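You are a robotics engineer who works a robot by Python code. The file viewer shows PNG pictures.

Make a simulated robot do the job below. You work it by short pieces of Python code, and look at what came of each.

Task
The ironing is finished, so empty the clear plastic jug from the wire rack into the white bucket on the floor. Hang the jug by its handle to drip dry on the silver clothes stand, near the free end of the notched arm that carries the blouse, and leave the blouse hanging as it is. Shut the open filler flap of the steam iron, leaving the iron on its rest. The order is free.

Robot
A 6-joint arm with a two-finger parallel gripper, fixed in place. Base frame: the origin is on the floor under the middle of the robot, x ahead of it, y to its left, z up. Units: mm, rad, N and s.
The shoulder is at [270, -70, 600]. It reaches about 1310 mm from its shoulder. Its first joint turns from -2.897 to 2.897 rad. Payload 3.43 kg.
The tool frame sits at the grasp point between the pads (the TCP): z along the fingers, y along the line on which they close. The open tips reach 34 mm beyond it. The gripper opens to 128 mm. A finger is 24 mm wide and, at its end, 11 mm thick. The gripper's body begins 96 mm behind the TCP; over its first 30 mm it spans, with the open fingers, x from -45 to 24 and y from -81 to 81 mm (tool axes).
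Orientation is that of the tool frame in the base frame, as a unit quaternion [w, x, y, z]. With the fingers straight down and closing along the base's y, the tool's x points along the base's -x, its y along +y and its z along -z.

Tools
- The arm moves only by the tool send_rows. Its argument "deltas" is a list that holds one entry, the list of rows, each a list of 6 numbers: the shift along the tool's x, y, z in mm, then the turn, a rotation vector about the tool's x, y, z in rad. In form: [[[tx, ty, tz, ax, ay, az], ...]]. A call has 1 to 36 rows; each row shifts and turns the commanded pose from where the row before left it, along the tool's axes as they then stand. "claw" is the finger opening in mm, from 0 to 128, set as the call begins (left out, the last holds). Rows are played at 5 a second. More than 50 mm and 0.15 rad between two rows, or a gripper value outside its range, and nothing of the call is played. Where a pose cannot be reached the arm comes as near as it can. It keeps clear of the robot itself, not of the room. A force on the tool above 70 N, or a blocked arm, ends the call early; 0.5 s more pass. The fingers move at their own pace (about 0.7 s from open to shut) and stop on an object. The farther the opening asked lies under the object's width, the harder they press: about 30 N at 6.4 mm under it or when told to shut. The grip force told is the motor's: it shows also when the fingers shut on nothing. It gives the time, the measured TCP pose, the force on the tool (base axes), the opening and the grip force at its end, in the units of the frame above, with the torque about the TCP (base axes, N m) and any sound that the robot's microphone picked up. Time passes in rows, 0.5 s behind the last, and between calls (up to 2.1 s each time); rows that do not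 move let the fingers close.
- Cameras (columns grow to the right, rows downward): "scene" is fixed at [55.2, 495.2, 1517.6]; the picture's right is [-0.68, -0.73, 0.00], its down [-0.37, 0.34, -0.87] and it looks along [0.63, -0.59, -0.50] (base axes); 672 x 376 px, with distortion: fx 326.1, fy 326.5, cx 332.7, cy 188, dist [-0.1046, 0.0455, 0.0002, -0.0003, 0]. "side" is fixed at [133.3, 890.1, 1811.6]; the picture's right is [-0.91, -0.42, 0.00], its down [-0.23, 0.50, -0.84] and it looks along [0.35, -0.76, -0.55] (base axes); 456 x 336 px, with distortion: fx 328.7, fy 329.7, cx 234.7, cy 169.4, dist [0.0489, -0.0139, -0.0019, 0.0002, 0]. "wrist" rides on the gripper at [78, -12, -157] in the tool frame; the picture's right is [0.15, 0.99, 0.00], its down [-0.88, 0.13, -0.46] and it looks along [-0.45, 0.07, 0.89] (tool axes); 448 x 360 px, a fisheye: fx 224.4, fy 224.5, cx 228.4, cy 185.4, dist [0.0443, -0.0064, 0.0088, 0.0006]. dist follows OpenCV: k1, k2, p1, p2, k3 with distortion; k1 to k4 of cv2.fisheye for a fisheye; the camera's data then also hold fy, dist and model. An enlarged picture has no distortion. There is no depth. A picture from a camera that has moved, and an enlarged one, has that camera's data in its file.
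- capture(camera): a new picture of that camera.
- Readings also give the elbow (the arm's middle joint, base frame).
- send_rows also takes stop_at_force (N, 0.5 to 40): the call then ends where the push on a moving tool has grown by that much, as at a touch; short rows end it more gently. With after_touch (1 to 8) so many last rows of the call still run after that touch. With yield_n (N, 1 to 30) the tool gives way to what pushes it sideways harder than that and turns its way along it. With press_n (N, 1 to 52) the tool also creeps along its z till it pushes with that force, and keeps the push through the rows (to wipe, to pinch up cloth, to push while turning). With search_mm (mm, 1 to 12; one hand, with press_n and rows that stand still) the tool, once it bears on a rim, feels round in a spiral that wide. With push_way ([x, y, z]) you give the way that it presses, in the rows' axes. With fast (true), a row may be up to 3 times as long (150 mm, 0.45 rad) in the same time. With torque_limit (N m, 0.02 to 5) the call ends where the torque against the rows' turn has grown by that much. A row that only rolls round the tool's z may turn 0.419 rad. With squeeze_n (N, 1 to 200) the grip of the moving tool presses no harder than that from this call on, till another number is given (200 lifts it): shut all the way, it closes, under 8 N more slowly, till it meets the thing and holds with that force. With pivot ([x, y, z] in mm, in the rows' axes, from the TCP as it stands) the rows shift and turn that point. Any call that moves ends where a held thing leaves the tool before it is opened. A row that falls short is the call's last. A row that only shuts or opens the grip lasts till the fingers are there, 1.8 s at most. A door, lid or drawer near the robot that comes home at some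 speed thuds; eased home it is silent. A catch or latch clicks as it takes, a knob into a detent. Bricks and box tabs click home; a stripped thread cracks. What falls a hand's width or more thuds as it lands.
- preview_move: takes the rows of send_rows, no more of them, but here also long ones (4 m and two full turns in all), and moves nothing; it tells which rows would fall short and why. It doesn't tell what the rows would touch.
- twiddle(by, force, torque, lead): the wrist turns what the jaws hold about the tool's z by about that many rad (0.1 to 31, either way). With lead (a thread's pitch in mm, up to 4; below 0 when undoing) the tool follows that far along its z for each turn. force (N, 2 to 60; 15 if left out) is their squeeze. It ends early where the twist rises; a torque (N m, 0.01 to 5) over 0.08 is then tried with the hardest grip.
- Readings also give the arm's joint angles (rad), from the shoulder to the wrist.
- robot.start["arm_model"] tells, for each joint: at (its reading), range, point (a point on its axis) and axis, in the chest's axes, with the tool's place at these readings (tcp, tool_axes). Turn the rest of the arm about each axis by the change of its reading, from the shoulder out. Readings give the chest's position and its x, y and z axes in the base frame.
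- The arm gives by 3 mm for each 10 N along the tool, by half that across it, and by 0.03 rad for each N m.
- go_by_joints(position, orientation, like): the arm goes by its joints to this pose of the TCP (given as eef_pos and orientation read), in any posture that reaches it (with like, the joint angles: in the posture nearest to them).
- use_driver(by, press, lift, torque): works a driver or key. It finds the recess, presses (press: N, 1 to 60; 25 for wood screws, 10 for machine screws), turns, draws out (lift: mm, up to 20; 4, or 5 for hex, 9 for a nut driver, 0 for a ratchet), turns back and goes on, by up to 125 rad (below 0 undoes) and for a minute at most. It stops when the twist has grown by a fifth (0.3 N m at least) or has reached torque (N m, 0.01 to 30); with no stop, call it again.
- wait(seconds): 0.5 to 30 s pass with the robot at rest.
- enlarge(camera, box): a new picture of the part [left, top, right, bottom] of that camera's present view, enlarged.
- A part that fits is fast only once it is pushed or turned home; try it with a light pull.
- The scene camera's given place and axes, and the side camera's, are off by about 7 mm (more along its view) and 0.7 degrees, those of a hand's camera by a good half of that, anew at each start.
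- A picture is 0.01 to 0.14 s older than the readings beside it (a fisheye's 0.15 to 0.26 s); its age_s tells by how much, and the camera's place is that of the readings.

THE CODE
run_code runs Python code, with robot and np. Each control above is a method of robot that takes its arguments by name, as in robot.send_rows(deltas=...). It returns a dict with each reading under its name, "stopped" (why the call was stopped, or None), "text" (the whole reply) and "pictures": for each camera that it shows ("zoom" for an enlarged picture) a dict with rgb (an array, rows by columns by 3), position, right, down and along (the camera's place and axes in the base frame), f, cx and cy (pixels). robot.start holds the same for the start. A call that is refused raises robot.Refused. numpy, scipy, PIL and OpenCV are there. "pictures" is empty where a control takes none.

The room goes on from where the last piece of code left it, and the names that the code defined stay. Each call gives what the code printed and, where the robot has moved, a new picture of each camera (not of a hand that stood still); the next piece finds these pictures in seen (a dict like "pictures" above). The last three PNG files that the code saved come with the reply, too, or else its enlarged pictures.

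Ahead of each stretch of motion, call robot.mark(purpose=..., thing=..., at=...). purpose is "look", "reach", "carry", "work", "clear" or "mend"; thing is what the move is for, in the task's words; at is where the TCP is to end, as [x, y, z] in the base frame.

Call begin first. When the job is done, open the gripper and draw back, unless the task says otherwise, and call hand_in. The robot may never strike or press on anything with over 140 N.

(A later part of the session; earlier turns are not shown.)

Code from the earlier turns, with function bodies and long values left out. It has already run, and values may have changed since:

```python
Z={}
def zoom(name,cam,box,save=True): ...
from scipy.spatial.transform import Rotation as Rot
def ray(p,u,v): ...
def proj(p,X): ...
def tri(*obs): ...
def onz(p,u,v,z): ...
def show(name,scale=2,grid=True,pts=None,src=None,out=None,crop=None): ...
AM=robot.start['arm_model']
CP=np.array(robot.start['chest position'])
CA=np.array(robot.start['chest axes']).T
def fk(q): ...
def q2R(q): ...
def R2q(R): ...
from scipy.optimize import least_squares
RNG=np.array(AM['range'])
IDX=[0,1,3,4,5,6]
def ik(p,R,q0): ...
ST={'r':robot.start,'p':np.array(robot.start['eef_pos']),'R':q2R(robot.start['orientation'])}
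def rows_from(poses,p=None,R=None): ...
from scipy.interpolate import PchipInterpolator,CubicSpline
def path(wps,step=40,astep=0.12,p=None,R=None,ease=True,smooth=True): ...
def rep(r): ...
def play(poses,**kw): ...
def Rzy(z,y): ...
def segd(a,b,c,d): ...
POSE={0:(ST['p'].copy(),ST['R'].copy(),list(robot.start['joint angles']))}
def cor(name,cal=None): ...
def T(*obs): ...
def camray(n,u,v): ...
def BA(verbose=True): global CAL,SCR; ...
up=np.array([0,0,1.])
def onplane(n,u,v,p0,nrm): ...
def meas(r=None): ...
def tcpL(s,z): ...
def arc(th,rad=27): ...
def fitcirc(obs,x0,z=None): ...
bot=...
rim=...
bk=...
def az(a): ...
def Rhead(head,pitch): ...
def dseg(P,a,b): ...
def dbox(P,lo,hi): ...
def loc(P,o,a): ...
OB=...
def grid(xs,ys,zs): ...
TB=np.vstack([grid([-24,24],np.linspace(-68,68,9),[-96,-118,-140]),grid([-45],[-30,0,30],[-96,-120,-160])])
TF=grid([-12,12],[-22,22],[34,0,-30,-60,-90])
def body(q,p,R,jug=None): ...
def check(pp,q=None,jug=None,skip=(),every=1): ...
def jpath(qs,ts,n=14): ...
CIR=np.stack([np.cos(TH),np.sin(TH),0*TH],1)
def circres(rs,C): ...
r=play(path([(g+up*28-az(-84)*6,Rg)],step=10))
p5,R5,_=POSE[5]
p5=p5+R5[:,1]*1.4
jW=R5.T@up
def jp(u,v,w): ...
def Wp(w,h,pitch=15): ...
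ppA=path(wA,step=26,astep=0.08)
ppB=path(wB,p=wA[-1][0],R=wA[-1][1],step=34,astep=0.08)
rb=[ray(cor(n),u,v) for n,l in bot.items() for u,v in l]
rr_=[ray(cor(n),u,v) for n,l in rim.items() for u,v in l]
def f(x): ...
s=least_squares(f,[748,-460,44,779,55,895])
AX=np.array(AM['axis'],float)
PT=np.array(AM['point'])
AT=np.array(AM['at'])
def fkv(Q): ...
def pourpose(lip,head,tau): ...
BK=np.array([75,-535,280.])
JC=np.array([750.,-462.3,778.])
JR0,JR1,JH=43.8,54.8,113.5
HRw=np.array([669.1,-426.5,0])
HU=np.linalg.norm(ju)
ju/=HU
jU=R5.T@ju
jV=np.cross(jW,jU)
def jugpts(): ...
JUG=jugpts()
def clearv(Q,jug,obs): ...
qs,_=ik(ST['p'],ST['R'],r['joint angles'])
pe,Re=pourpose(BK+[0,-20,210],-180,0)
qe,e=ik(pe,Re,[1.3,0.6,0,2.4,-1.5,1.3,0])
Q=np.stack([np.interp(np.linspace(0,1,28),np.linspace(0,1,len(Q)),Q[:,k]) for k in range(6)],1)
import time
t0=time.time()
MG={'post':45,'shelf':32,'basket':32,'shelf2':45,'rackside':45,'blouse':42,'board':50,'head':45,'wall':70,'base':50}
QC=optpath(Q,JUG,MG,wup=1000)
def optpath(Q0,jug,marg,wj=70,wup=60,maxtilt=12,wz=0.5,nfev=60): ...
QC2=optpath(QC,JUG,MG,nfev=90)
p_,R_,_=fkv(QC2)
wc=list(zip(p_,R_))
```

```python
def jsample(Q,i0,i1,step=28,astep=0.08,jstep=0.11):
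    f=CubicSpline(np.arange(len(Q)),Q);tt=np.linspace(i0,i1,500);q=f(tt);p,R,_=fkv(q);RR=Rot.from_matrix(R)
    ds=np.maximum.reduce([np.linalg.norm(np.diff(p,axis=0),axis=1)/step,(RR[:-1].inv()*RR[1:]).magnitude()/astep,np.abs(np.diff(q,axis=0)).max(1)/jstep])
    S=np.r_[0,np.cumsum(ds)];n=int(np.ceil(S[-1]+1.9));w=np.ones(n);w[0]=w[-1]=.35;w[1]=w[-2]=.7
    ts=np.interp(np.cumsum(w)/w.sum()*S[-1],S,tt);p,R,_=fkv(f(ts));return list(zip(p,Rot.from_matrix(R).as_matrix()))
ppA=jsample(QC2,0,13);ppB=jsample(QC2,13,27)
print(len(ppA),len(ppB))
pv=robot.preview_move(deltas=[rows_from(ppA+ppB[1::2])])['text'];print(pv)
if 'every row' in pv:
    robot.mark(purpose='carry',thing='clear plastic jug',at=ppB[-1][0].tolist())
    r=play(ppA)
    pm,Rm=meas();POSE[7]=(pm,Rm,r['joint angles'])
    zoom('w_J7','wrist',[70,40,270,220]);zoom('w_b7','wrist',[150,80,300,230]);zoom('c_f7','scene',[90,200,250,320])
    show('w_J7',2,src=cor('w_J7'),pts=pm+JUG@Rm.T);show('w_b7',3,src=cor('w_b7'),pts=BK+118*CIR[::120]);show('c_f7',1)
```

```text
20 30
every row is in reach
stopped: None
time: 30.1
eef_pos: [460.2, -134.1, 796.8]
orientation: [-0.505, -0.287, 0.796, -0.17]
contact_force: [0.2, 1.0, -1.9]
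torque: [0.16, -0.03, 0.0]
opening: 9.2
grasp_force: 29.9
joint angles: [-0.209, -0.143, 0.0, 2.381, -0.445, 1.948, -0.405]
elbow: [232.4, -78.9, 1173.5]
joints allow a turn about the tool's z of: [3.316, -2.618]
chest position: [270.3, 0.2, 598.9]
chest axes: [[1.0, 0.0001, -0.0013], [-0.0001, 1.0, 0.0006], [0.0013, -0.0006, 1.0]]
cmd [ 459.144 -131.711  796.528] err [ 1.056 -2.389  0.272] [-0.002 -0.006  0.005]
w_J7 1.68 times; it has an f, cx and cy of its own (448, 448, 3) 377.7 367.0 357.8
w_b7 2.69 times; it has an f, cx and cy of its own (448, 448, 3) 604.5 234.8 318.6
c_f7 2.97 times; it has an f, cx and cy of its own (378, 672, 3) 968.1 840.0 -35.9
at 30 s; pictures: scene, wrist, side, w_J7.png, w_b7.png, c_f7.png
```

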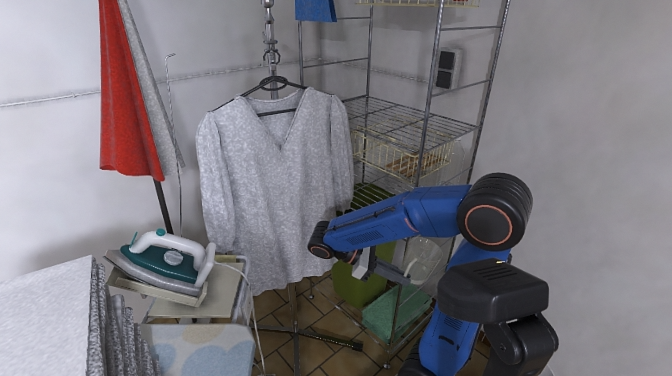

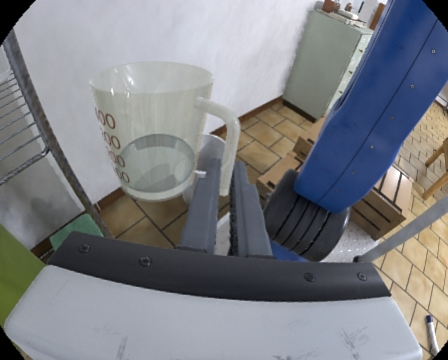

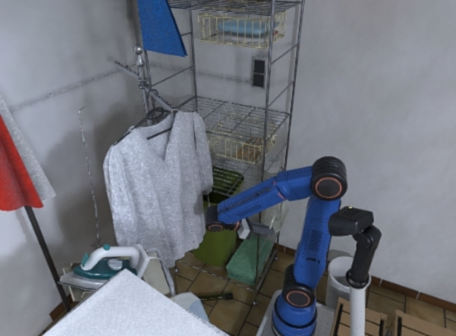

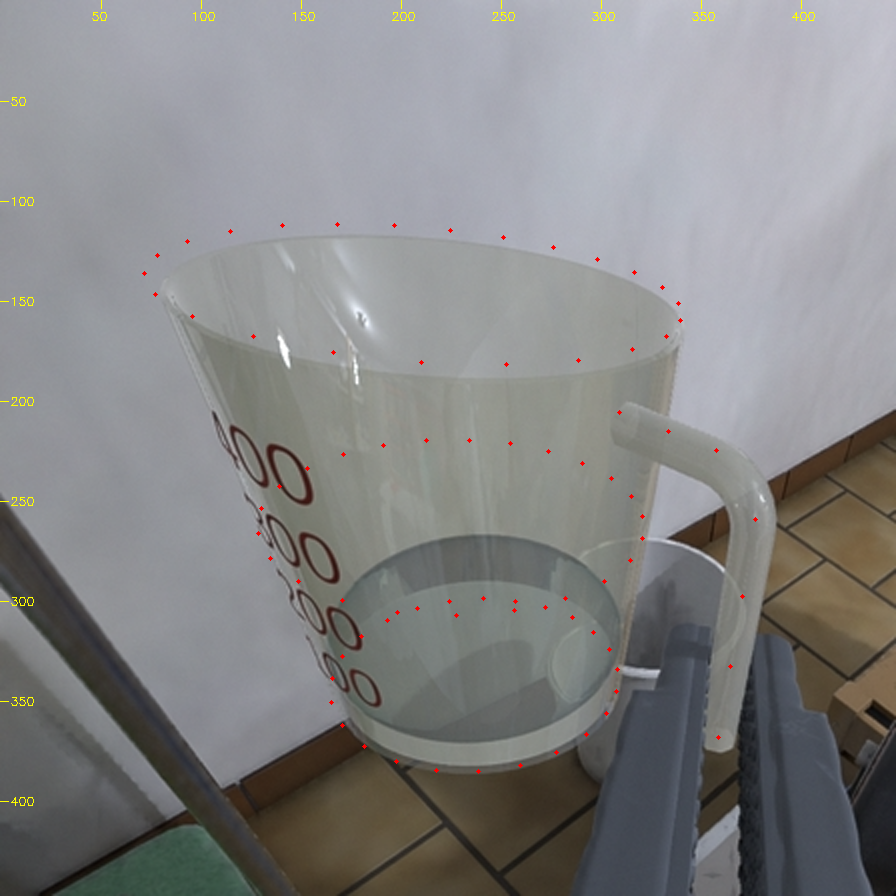

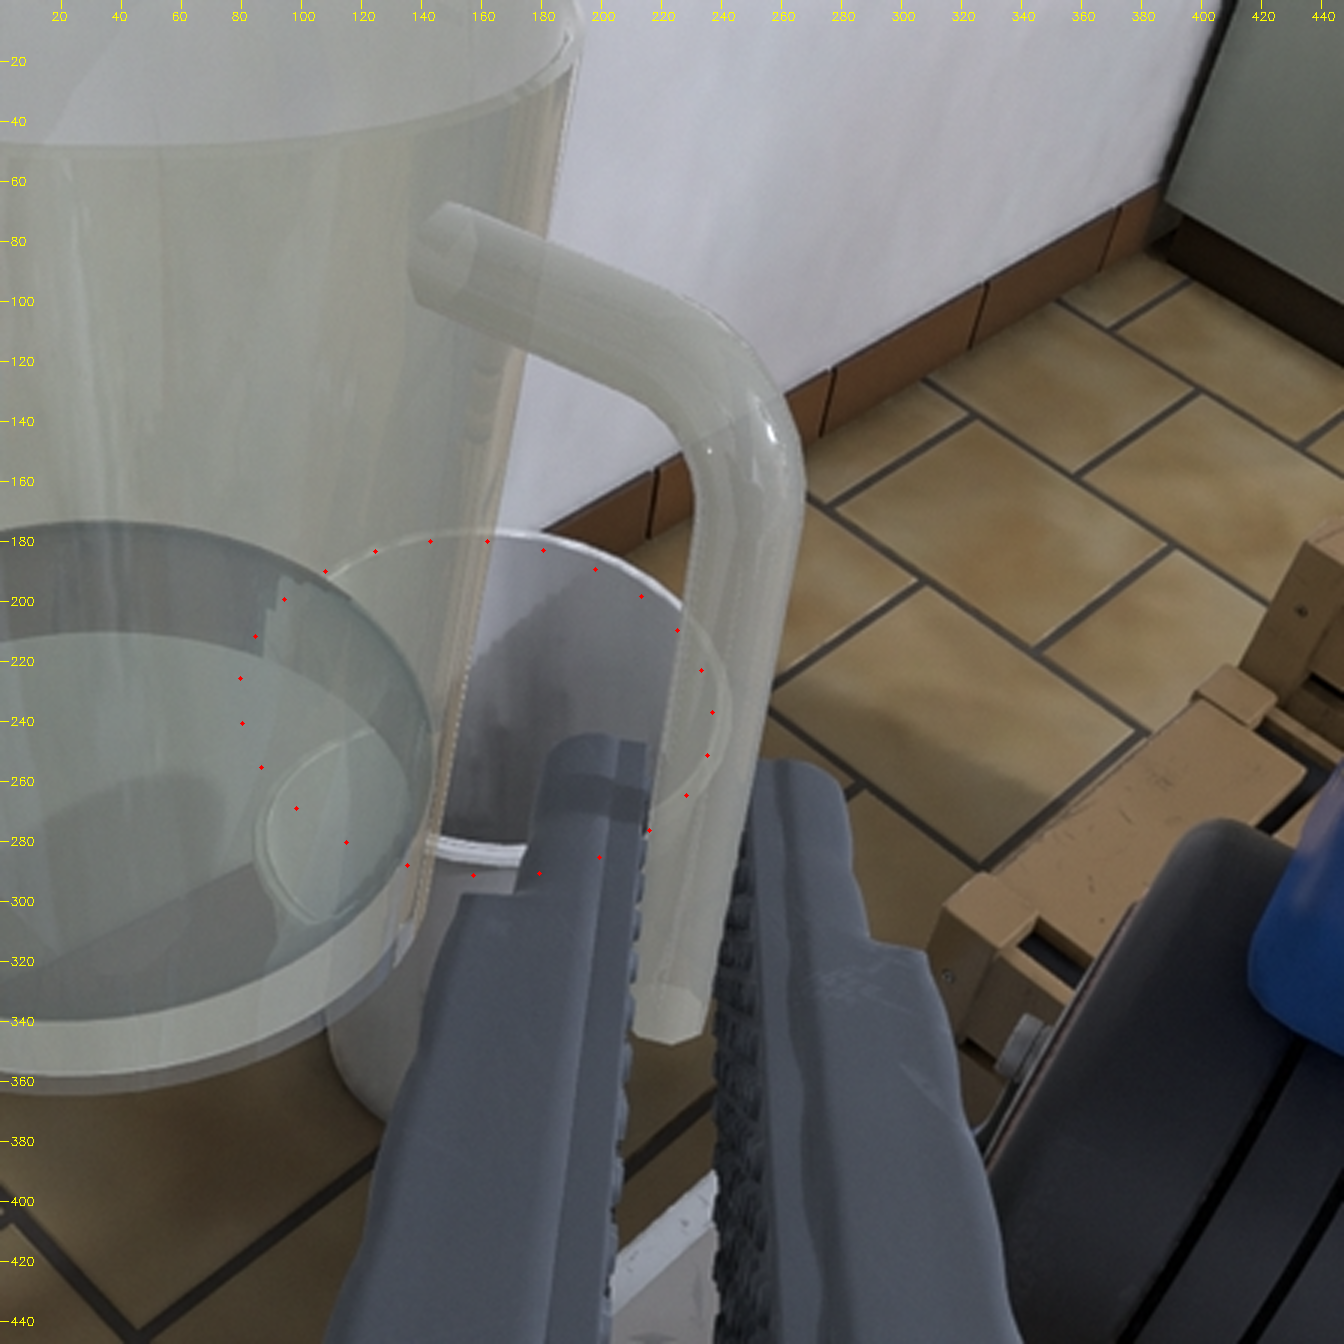

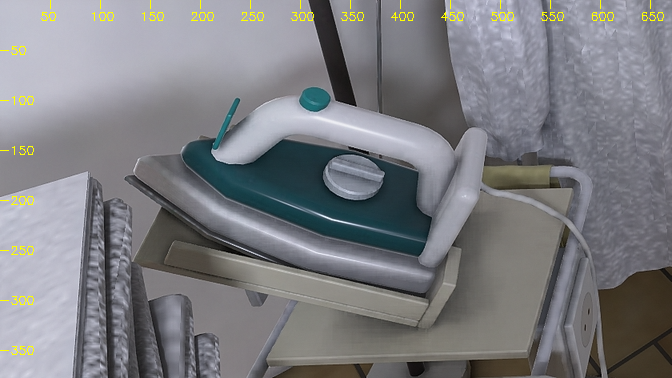

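```python
bk['w_b7']=[(110,190),(135,179),(160,175.5),(180,177),(205,185),(227,202),(243,232),(235,258),(160,287),(175,288),(143,284)]
rs=[ray(cor(n),u,v) for n,l in bk.items() for u,v in l]
s=least_squares(lambda x:circres(rs,CIR*x[2]+[x[0],x[1],x[3]]),[75,-535,118,280]);print(s.x,np.round(s.fun,1))
BK=np.array([s.x[0],s.x[1],s.x[3]]);BR=s.x[2]
print('crate',T(('s_b3',175,262),('w_b7',314,302)),T(('s_base',304,281),('w_b7',408,221)))
zoom('c_J7','scene',[365,228,455,295]);show('c_J7',2,src=cor('c_J7'),pts=np.vstack([pm+JUG@Rm.T,pm+grid([-12,12],[-15.6,15.6],[34])@Rm.T]))
OB['bucket']=lambda P:np.hypot(np.hypot(P[:,0]-BK[0],P[:,1]-BK[1])-BR,np.maximum(P[:,2]-BK[2],0))-4
taus=[0,30,55,70,90,110,125];heads=[-180,-180,-175,-169,-159,-148,-140];lz=[210,140,75,45,22,12,10];lo=[20,22,8,-5,-10,-5,0]
fh,fz,fo=[PchipInterpolator(taus,v) for v in (heads,lz,lo)]
def pour(t):
    sd=-Rhead(fh(t),15)@jU;return pourpose(BK+up*fz(t)+sd*fo(t),float(fh(t)),t)
_=check([pour(t) for t in range(0,126,5)],q=qe,jug=JUG)
```

```text
[  74.639 -521.388  116.199  296.3  ] [0.5 0.7 1.4 1.  0.4 2.1 0.  0.4 0.9 3.7 3.3 1.5 0.4 0.6 1.9 2.6 2.5 0.6 1.2 4.  1.6 1.  1.4]
crate (array([  99.45 , -251.627,  396.113]), array([1.05, 1.05])) (array([-118.293, -252.572,  396.067]), array([0.641, 0.641]))
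c_J7 5.44 times; it has an f, cx and cy of its own (378, 672, 3) 1774.0 -93.1 -218.2
0 [ 152. -415.  439.] [ 1.23  0.75  2.57 -1.25  1.26  0.17] dq0.03 e13.3 rackside/upper:61 shelf/fore:76 base/body:89
1 [ 154. -411.  441.] [ 1.23  0.72  2.57 -1.22  1.22  0.05] dq0.11 e15.0 rackside/upper:67 shelf/fore:82 base/body:90
2 [ 156. -408.  444.] [ 1.24  0.69  2.57 -1.2   1.19 -0.06] dq0.11 e15.4 rackside/upper:74 shelf/fore:87 bucket/jug:91
3 [ 157. -406.  447.] [ 1.25  0.65  2.57 -1.17  1.16 -0.18] dq0.12 e14.5 rackside/upper:82 bucket/jug:86 shelf/fore:93
4 [ 158. -404.  449.] [ 1.26  0.62  2.57 -1.15  1.14 -0.29] dq0.12 e12.2 bucket/jug:80 rackside/wrist:89 shelf/fore:100
5 [ 158. -404.  451.] [ 1.28  0.6   2.57 -1.12  1.11 -0.41] dq0.11 e8.6 bucket/jug:74 rackside/wrist:94 shelf/fore:108
6 [ 157. -405.  454.] [ 1.3   0.57  2.57 -1.1   1.09 -0.52] dq0.11 e3.5 bucket/jug:67 rackside/wrist:101 base/fing:116
7 [ 156. -405.  455.] [ 1.32  0.55  2.56 -1.07  1.07 -0.63] dq0.11 e0.0 bucket/jug:60 rackside/wrist:108 base/fing:116
8 [ 154. -405.  456.] [ 1.34  0.54  2.55 -1.05  1.06 -0.75] dq0.12 e0.0 bucket/jug:51 rackside/wrist:115 base/fing:115
9 [ 151. -404.  456.] [ 1.36  0.53  2.55 -1.03  1.05 -0.87] dq0.12 e0.0 bucket/jug:43 base/fing:115 rackside/wrist:122
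10 [ 147. -404.  456.] [ 1.38  0.52  2.54 -1.01  1.04 -0.98] dq0.12 e0.0 bucket/jug:34 base/fing:115 rackside/wrist:130
11 [ 143. -406.  457.] [ 1.4   0.52  2.53 -1.    1.04 -1.1 ] dq0.12 e0.0 bucket/jug:26 base/fing:116 rackside/wrist:137
12 [ 138. -407.  457.] [ 1.42  0.52  2.52 -0.98  1.04 -1.22] dq0.12 e0.0 bucket/jug:19 base/fing:118 rackside/wrist:145
13 [ 132. -408.  458.] [ 1.44  0.51  2.51 -0.98  1.05 -1.33] dq0.11 e0.0 bucket/jug:13 base/jug:119 rackside/wrist:152
14 [ 125. -412.  460.] [ 1.46  0.52  2.49 -0.97  1.06 -1.45] dq0.12 e0.0 bucket/jug:13 base/jug:118 rackside/wrist:160
15 [ 118. -419.  463.] [ 1.48  0.52  2.48 -0.97  1.08 -1.57] dq0.12 e0.0 bucket/jug:16 base/jug:120 rackside/wrist:167
16 [ 111. -427.  465.] [ 1.49  0.53  2.45 -0.97  1.1  -1.68] dq0.11 e0.0 bucket/jug:20 base/jug:123 rackside/wrist:173
17 [ 105. -436.  467.] [ 1.51  0.54  2.43 -0.98  1.13 -1.79] dq0.11 e0.0 bucket/jug:25 base/jug:127 wall/cam:168
18 [  99. -447.  469.] [ 1.51  0.55  2.4  -0.98  1.16 -1.9 ] dq0.11 e0.0 bucket/jug:30 base/jug:133 wall/cam:156
19 [  94. -460.  471.] [ 1.52  0.57  2.37 -0.99  1.19 -2.  ] dq0.10 e0.0 bucket/jug:36 base/jug:138 wall/cam:144
20 [  90. -474.  473.] [ 1.52  0.59  2.34 -1.    1.22 -2.1 ] dq0.10 e0.0 bucket/jug:43 wall/cam:132 base/jug:143
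21 [  87. -489.  473.] [ 1.52  0.61  2.31 -1.02  1.26 -2.2 ] dq0.10 e0.0 bucket/jug:50 wall/wrist:119 base/jug:148
22 [  86. -504.  473.] [ 1.51  0.64  2.28 -1.03  1.3  -2.29] dq0.09 e0.0 bucket/jug:58 wall/wrist:105 base/jug:154
23 [  86. -520.  473.] [ 1.51  0.66  2.25 -1.05  1.33 -2.37] dq0.09 e0.0 bucket/jug:67 wall/wrist:93 base/jug:160
24 [  88. -535.  471.] [ 1.49  0.69  2.22 -1.07  1.37 -2.46] dq0.08 e0.0 bucket/jug:71 wall/wrist:81 rackside/wrist:166
25 [  92. -550.  469.] [ 1.48  0.72  2.19 -1.09  1.41 -2.53] dq0.08 e0.0 bucket/jug:68 wall/wrist:70 rackside/wrist:157
at 30 s; pictures: c_J7.png
```

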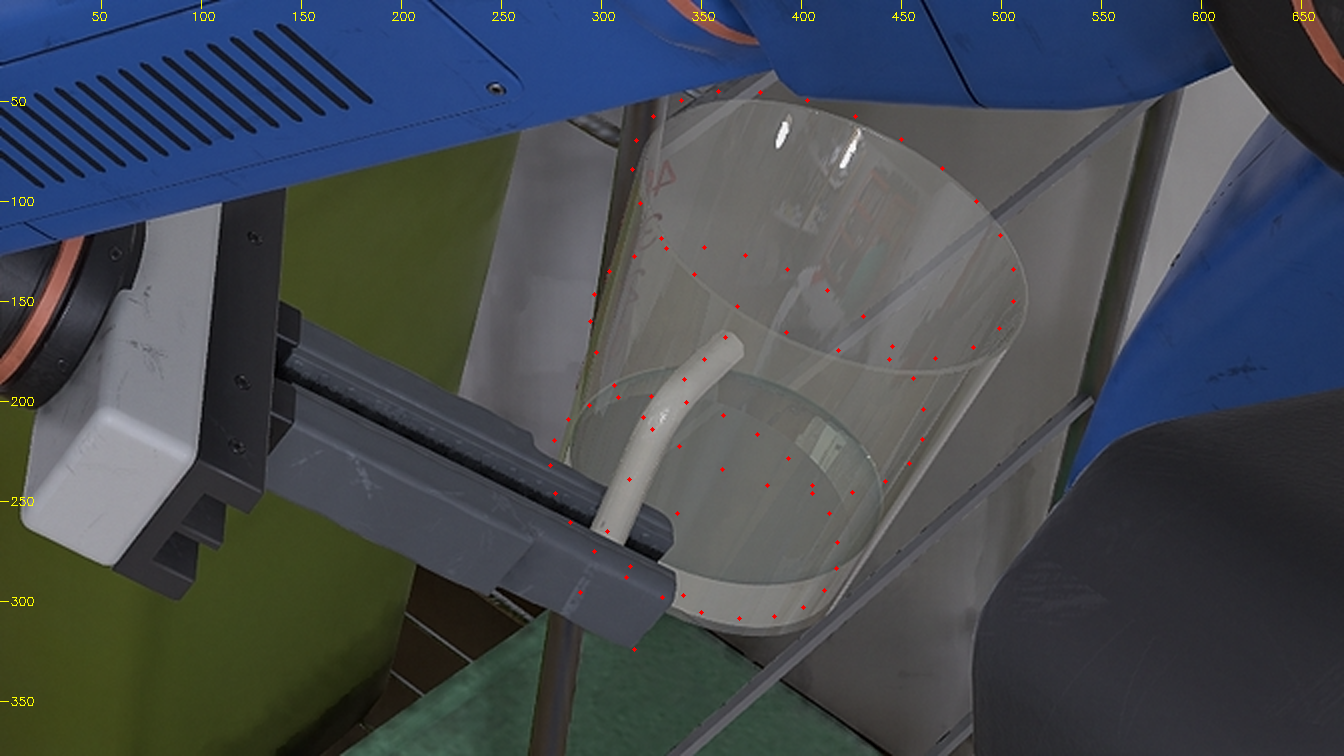

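```python
taus=[0,30,55,70,90,110,122];heads=[-189,-186,-178,-171,-160,-148,-141];lz=[205,142,84,56,28,14,10];lo=[36,32,18,5,-8,-8,-6]
fh,fz,fo=[PchipInterpolator(taus,v) for v in (heads,lz,lo)]
qe,e=ik(*pour(10),qe);print(qe,e)
Q0=QC2[13:].copy();Q0[-1]=qe[IDX]
MG['bucket']=50
QB=optpath(Q0,JUG,MG,nfev=60)
ppB=jsample(QB,0,len(QB)-1,step=30)
check(ppB,jug=JUG)
_=check([pour(t) for t in range(10,123,8)],q=qe,jug=JUG)
pv=robot.preview_move(deltas=[rows_from(ppB[1::2]+[pour(t) for t in range(10,123,8)])])['text'];print(pv)
```

```text
[ 1.272  0.684  0.     2.488 -1.085  1.21  -0.132] 3.6830128822711957e-13
0 [ 452. -139.  798.] [-0.19 -0.15  2.39 -0.45  1.95 -0.42] dq0.02 e0.0 post/jug:56 rackside/jug:59 shelf/jug:66
1 [ 439. -154.  801.] [-0.15 -0.18  2.41 -0.48  1.95 -0.44] dq0.04 e0.0 post/jug:65 rackside/jug:67 shelf/jug:74
2 [ 418. -174.  806.] [-0.08 -0.23  2.43 -0.52  1.95 -0.48] dq0.06 e0.0 post/jug:82 rackside/jug:83 shelf/jug:88
3 [ 396. -193.  810.] [-0.01 -0.27  2.46 -0.56  1.95 -0.52] dq0.07 e0.0 post/body:97 rackside/body:103 shelf/jug:109
4 [ 372. -210.  815.] [ 0.07 -0.31  2.48 -0.6   1.95 -0.55] dq0.08 e0.0 post/body:92 rackside/body:98 shelf/body:113
5 [ 347. -224.  819.] [ 0.16 -0.35  2.49 -0.64  1.95 -0.59] dq0.09 e0.0 post/body:86 rackside/body:93 head/upper:115
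6 [ 322. -237.  823.] [ 0.26 -0.38  2.51 -0.68  1.94 -0.62] dq0.10 e0.0 post/wrist:86 rackside/body:92 head/upper:96
7 [ 298. -247.  826.] [ 0.37 -0.41  2.51 -0.72  1.93 -0.64] dq0.11 e0.0 post/wrist:68 head/upper:76 rackside/wrist:76
8 [ 277. -255.  826.] [ 0.47 -0.42  2.52 -0.74  1.91 -0.66] dq0.11 e0.0 post/wrist:53 head/upper:56 rackside/wrist:60
9 [ 258. -261.  824.] [ 0.58 -0.43  2.52 -0.77  1.88 -0.66] dq0.11 e0.0 head/upper:40 post/wrist:43 rackside/wrist:48
10 [ 243. -268.  820.] [ 0.68 -0.42  2.52 -0.78  1.86 -0.66] dq0.10 e0.0 head/upper:28 post/wrist:35 rackside/wrist:40
11 [ 230. -275.  815.] [ 0.78 -0.39  2.52 -0.79  1.83 -0.66] dq0.10 e0.0 head/upper:23 post/wrist:31 rackside/wrist:33
12 [ 219. -282.  808.] [ 0.86 -0.35  2.52 -0.8   1.81 -0.65] dq0.09 e0.0 head/upper:26 post/wrist:31 rackside/wrist:33
13 [ 208. -290.  799.] [ 0.95 -0.3   2.52 -0.81  1.79 -0.63] dq0.08 e0.0 head/upper:37 post/wrist:39 rackside/wrist:40
14 [ 196. -301.  787.] [ 1.03 -0.24  2.52 -0.82  1.77 -0.61] dq0.08 e0.0 rackside/wrist:51 post/wrist:55 head/upper:63
15 [ 184. -316.  767.] [ 1.12 -0.15  2.52 -0.83  1.73 -0.57] dq0.08 e0.0 rackside/wrist:63 post/wrist:79 shelf/wrist:87
16 [ 175. -331.  744.] [ 1.18 -0.07  2.52 -0.85  1.69 -0.53] dq0.08 e0.0 rackside/wrist:74 shelf/wrist:86 post/wrist:102
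17 [ 167. -345.  719.] [ 1.22  0.01  2.52 -0.86  1.65 -0.48] dq0.08 e0.0 rackside/wrist:82 shelf/wrist:88 post/wrist:121
18 [ 162. -358.  694.] [ 1.25  0.09  2.52 -0.87  1.6  -0.44] dq0.08 e0.0 rackside/wrist:87 shelf/wrist:92 post/fore:131
19 [ 158. -370.  667.] [ 1.27  0.16  2.52 -0.89  1.56 -0.4 ] dq0.07 e0.0 rackside/wrist:91 shelf/wrist:98 post/fore:136
20 [ 156. -381.  640.] [ 1.28  0.24  2.52 -0.91  1.52 -0.36] dq0.07 e0.0 rackside/wrist:92 shelf/wrist:106 post/fore:140
21 [ 155. -391.  613.] [ 1.28  0.3   2.52 -0.93  1.47 -0.32] dq0.07 e0.0 rackside/wrist:92 shelf/fore:114 post/fore:141
22 [ 155. -399.  585.] [ 1.29  0.37  2.52 -0.95  1.43 -0.28] dq0.07 e0.0 rackside/wrist:92 shelf/fore:114 post/upper:133
23 [ 155. -407.  557.] [ 1.29  0.44  2.52 -0.97  1.38 -0.25] dq0.07 e0.0 rackside/wrist:90 shelf/fore:113 post/upper:128
24 [ 156. -415.  528.] [ 1.28  0.5   2.51 -1.    1.34 -0.22] dq0.06 e0.0 rackside/wrist:88 shelf/fore:110 shelf2/upper:123
25 [ 158. -421.  500.] [ 1.28  0.56  2.51 -1.02  1.3  -0.19] dq0.06 e0.0 rackside/wrist:86 shelf/fore:105 shelf2/upper:119
26 [ 160. -427.  471.] [ 1.28  0.62  2.5  -1.05  1.25 -0.16] dq0.06 e0.0 rackside/wrist:84 shelf/fore:101 shelf2/upper:118
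27 [ 162. -430.  451.] [ 1.27  0.66  2.49 -1.07  1.22 -0.14] dq0.04 e0.0 rackside/wrist:83 shelf/fore:97 bucket/jug:102
28 [ 163. -432.  441.] [ 1.27  0.68  2.49 -1.09  1.21 -0.13] dq0.02 e0.0 rackside/wrist:82 bucket/jug:93 shelf/fore:95
0 [ 163. -432.  441.] [ 1.27  0.68  2.49 -1.09  1.21 -0.13] dq0.00 e0.0 rackside/wrist:82 bucket/jug:93 shelf/fore:95
1 [ 165. -427.  447.] [ 1.28  0.64  2.5  -1.05  1.17 -0.31] dq0.17 e0.0 bucket/jug:86 rackside/wrist:88 shelf/fore:103
2 [ 164. -423.  453.] [ 1.31  0.59  2.5  -1.01  1.14 -0.49] dq0.18 e0.0 bucket/jug:78 rackside/wrist:96 shelf/fore:114
3 [ 161. -421.  458.] [ 1.33  0.56  2.49 -0.98  1.11 -0.67] dq0.19 e0.0 bucket/jug:68 rackside/wrist:107 shelf/fore:126
4 [ 156. -419.  461.] [ 1.36  0.53  2.49 -0.96  1.09 -0.85] dq0.18 e0.0 bucket/jug:57 rackside/wrist:119 base/fing:128
5 [ 149. -418.  464.] [ 1.39  0.52  2.49 -0.94  1.08 -1.04] dq0.18 e0.0 bucket/jug:46 base/fing:128 rackside/wrist:132
6 [ 141. -419.  467.] [ 1.43  0.5   2.48 -0.93  1.08 -1.22] dq0.19 e0.0 bucket/jug:36 base/fing:131 rackside/wrist:145
7 [ 131. -421.  470.] [ 1.46  0.5   2.47 -0.93  1.09 -1.4 ] dq0.18 e0.0 bucket/jug:27 base/jug:129 rackside/wrist:157
8 [ 120. -427.  473.] [ 1.48  0.51  2.45 -0.93  1.11 -1.58] dq0.18 e0.0 bucket/jug:26 base/jug:127 rackside/wrist:168
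9 [ 110. -435.  474.] [ 1.5   0.52  2.42 -0.94  1.13 -1.75] dq0.17 e0.0 bucket/jug:29 base/jug:128 wall/cam:168
10 [ 100. -449.  475.] [ 1.52  0.54  2.39 -0.96  1.17 -1.92] dq0.16 e0.0 bucket/jug:36 base/jug:134 wall/cam:152
11 [  92. -469.  477.] [ 1.52  0.57  2.35 -0.99  1.22 -2.07] dq0.16 e0.0 bucket/jug:44 wall/cam:134 base/jug:142
12 [  87. -491.  476.] [ 1.52  0.61  2.31 -1.02  1.27 -2.22] dq0.15 e0.0 bucket/jug:54 wall/wrist:117 base/jug:147
13 [  86. -513.  474.] [ 1.51  0.65  2.27 -1.05  1.32 -2.35] dq0.13 e0.0 bucket/jug:66 wall/wrist:100 base/jug:155
14 [  89. -536.  470.] [ 1.49  0.7   2.22 -1.08  1.38 -2.48] dq0.12 e0.0 bucket/jug:71 wall/wrist:83 rackside/wrist:162
every row is in reach
at 30 s; pictures: scene, wrist, side
```

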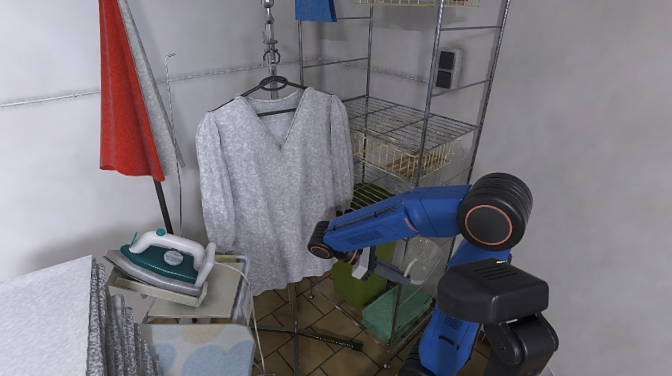

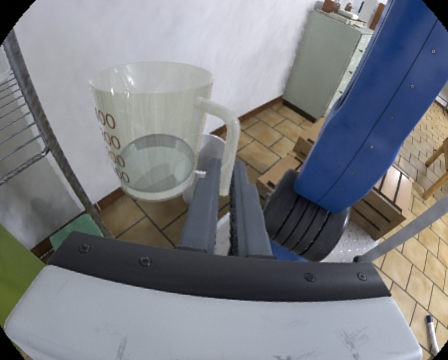

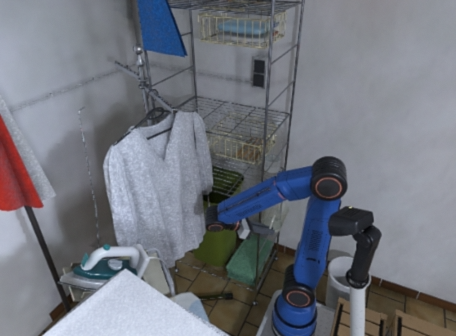

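```python
robot.mark(purpose='carry',thing='clear plastic jug',at=ppB[-1][0].tolist())
r=play(ppB)
if not r['stopped']:
    robot.mark(purpose='work',thing='clear plastic jug, emptied into the white bucket',at=pour(122)[0].tolist())
    r=play([pour(t) for t in (13,18,23.5,29,34.5,40,45,48.5,50)])
pm,Rm=meas();POSE[8]=(pm,Rm,r['joint angles'])
lip=pm+Rm@jp(-JR1,0,JH);print(lip,BK)
Z['w8']=robot.capture(camera='wrist')['pictures']['wrist']
zoom('s_b8','side',[305,225,385,310])
show('w8',3,src=cor('w8'),pts=np.vstack([BK+BR*CIR[::120],BK,lip]));show('s_b8',3,src=cor('s_b8'),pts=np.vstack([BK,lip]))
```

```text
stopped: None
time: 36.3
eef_pos: [163.8, -435.9, 438.7]
orientation: [-0.565, 0.014, 0.819, 0.1]
contact_force: [0.1, -0.6, -1.3]
torque: [0.1, -0.09, 0.03]
opening: 9.2
grasp_force: 30.6
joint angles: [1.272, 0.681, 0.0, 2.485, -1.089, 1.208, -0.133]
elbow: [386.4, -449.3, 1019.1]
joints allow a turn about the tool's z of: [3.142, -2.793]
chest position: [270.3, -0.7, 599.7]
chest axes: [[1.0, 0.0, -0.0013], [0.0, 1.0, 0.0028], [0.0013, -0.0028, 1.0]]
cmd [ 163.101 -432.176  441.125] err [ 0.699 -3.724 -2.425] [-0.003 -0.002  0.003]
stopped: None
time: 38.6
eef_pos: [150.6, -421.4, 463.7]
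orientation: [-0.383, -0.227, 0.848, 0.288]
contact_force: [-0.2, 0.8, -1.3]
torque: [0.12, -0.08, -0.05]
opening: 9.2
grasp_force: 30.0
joint angles: [1.396, 0.51, 0.0, 2.484, -0.944, 1.08, -1.042]
elbow: [323.5, -386.7, 1076.8]
joints allow a turn about the tool's z of: [4.014, -1.92]
chest position: [270.2, -0.6, 599.8]
chest axes: [[1.0, -0.0001, -0.0011], [0.0001, 1.0, 0.0026], [0.0011, -0.0026, 1.0]]
cmd [ 149.069 -417.678  463.642] err [ 1.531 -3.722  0.058] [ 0.001 -0.003  0.002]
[  65.847 -543.8    390.754] [  74.639 -521.388  296.3  ]
s_b8 3.97 times; it has an f, cx and cy of its own (334, 456, 3) 1304.7 -205.7 -218.3
at 39 s; pictures: scene, wrist, side, w8.png, s_b8.png
```

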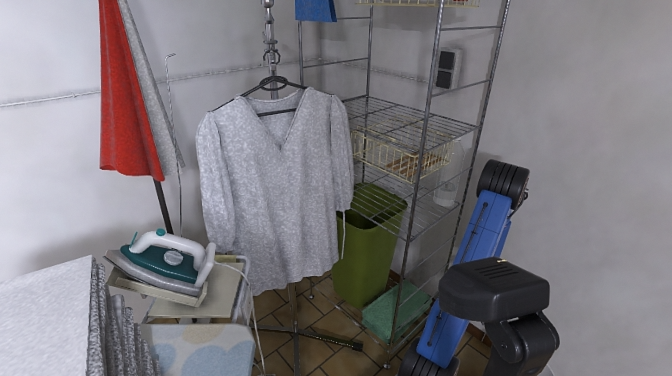

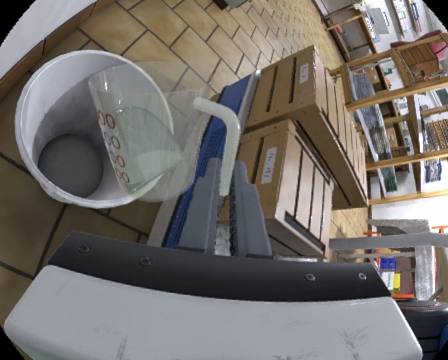

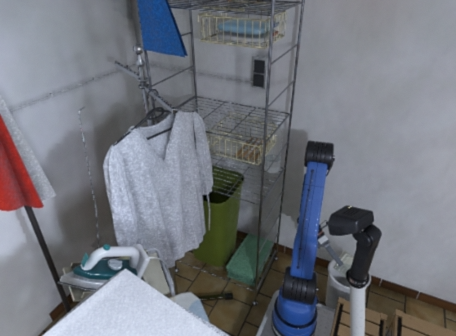

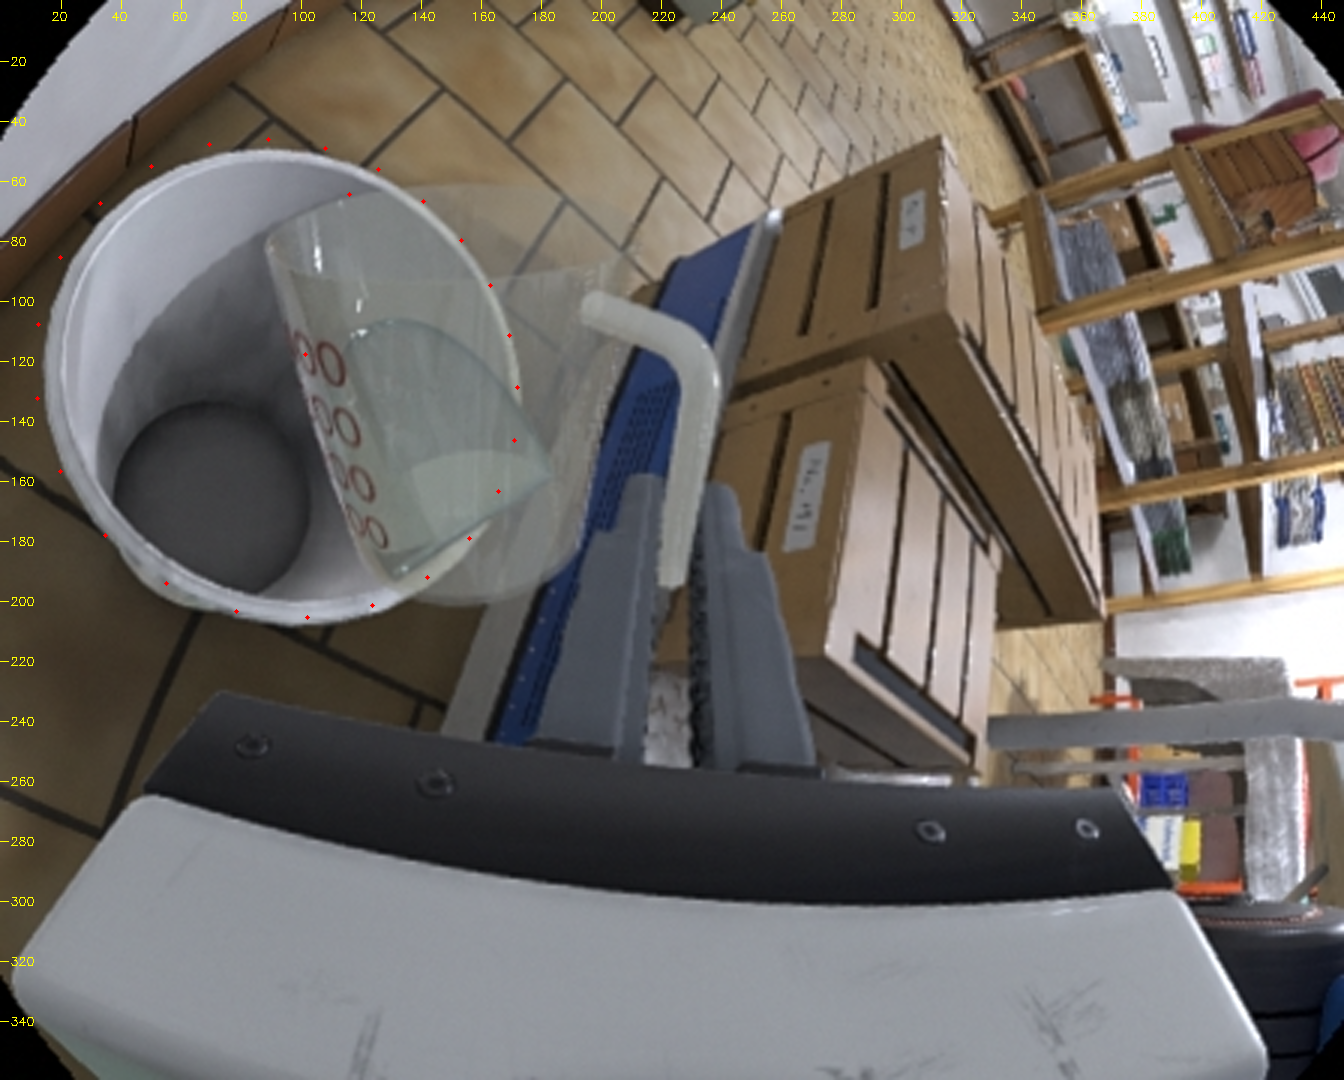

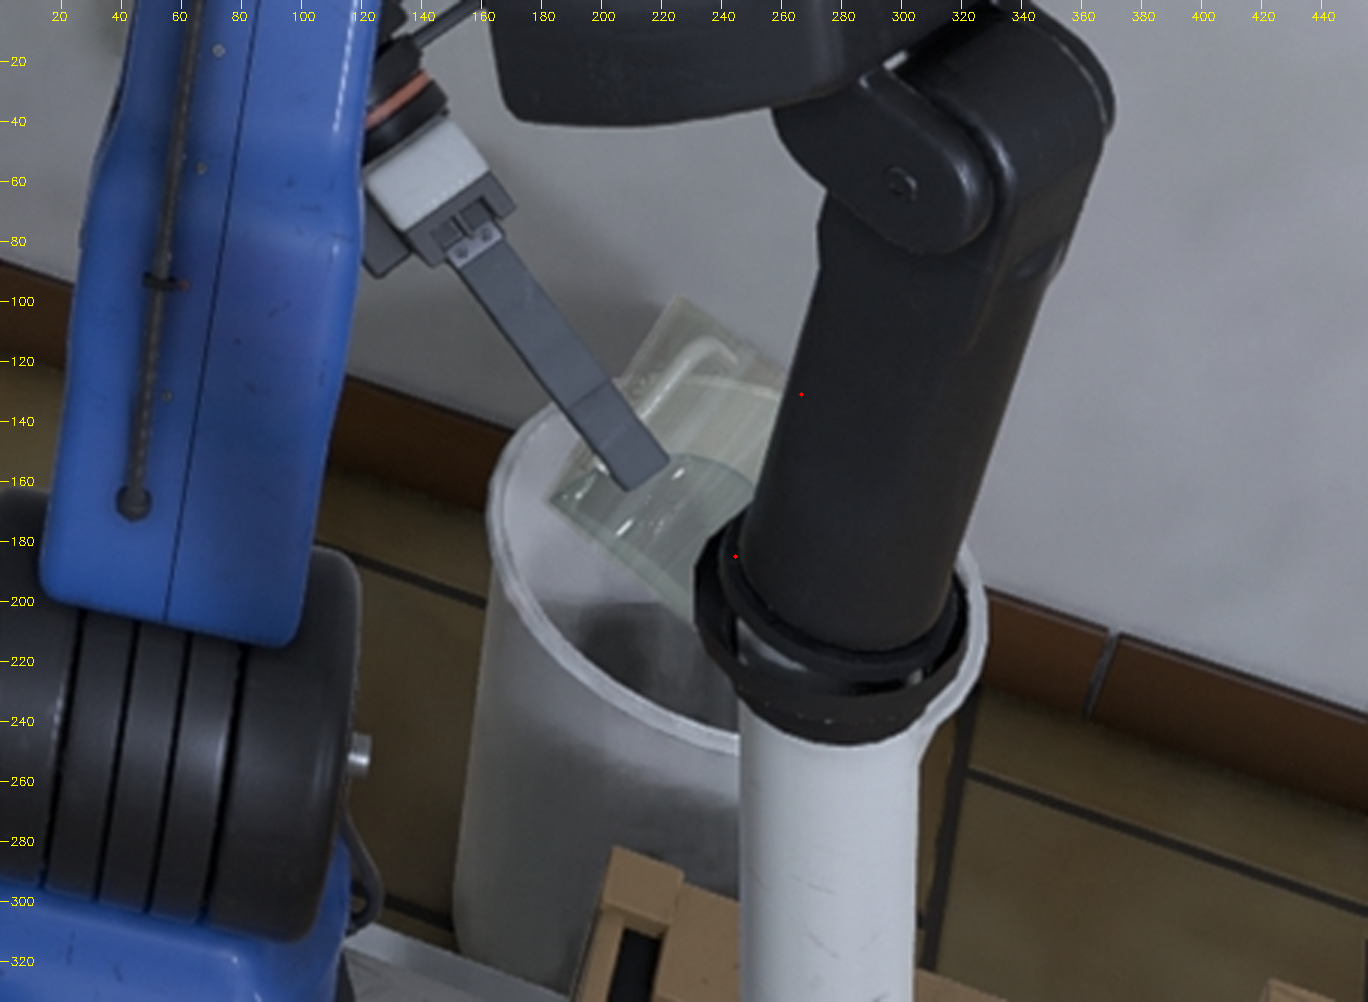

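```python
ts=[52,55.5,59]+list(np.arange(62,92.1,1.6))+[93.5,97,101,105,109,113,117,120,122]
pp=[pour(t) for t in ts];print(len(pp))
r=play(pp)
Z['w9']=r['pictures']['wrist'] if 'wrist' in r['pictures'] else None
if not r['stopped']:
    r=robot.wait(seconds=1.5);ST['r']=r;rep(r)
pm,Rm=meas();POSE[9]=(pm,Rm,r['joint angles'])
zoom('w_J9','wrist',[70,40,270,220]);Z['w9']=robot.capture(camera='wrist')['pictures']['wrist']
zoom('s_b9','side',[305,225,385,310])
show('w9',2);show('w_J9',2);show('s_b9',2)
```

```text
31
stopped: None
time: 45.0
eef_pos: [90.4, -539.3, 470.3]
orientation: [0.152, 0.657, -0.459, -0.579]
contact_force: [0.9, -0.7, -1.0]
torque: [-0.02, -0.02, -0.01]
opening: 9.1
grasp_force: 29.9
joint angles: [1.489, 0.696, 0.0, 2.224, -1.087, 1.381, -2.477]
elbow: [302.5, -469.8, 1014.0]
joints allow a turn about the tool's z of: [5.411, -0.524]
chest position: [270.2, -1.0, 599.8]
chest axes: [[1.0, 0.0, -0.0012], [0.0, 1.0, 0.0032], [0.0012, -0.0032, 1.0]]
cmd [  89.062 -536.364  470.064] err [ 1.338 -2.936  0.236] [-0.004  0.     0.003]
stopped: None
time: 46.5
eef_pos: [90.4, -539.1, 470.7]
orientation: [0.152, 0.657, -0.459, -0.578]
contact_force: [-0.4, 0.1, -0.7]
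mean force: [0.07, -0.07, -0.79]
torque: [-0.05, -0.03, -0.01]
opening: 9.1
grasp_force: 29.2
joint angles: [1.489, 0.695, 0.0, 2.225, -1.089, 1.379, -2.475]
elbow: [302.5, -469.8, 1014.0]
chest position: [270.2, -0.9, 599.8]
chest axes: [[1.0, 0.0, -0.0011], [0.0, 1.0, 0.003], [0.0011, -0.003, 1.0]]
w_J9 1.68 times; it has an f, cx and cy of its own (448, 448, 3) 377.7 367.0 357.8
s_b9 3.97 times; it has an f, cx and cy of its own (334, 456, 3) 1304.7 -205.7 -218.3
at 47 s; pictures: scene, wrist, side, w9.png, w_J9.png, s_b9.png
```

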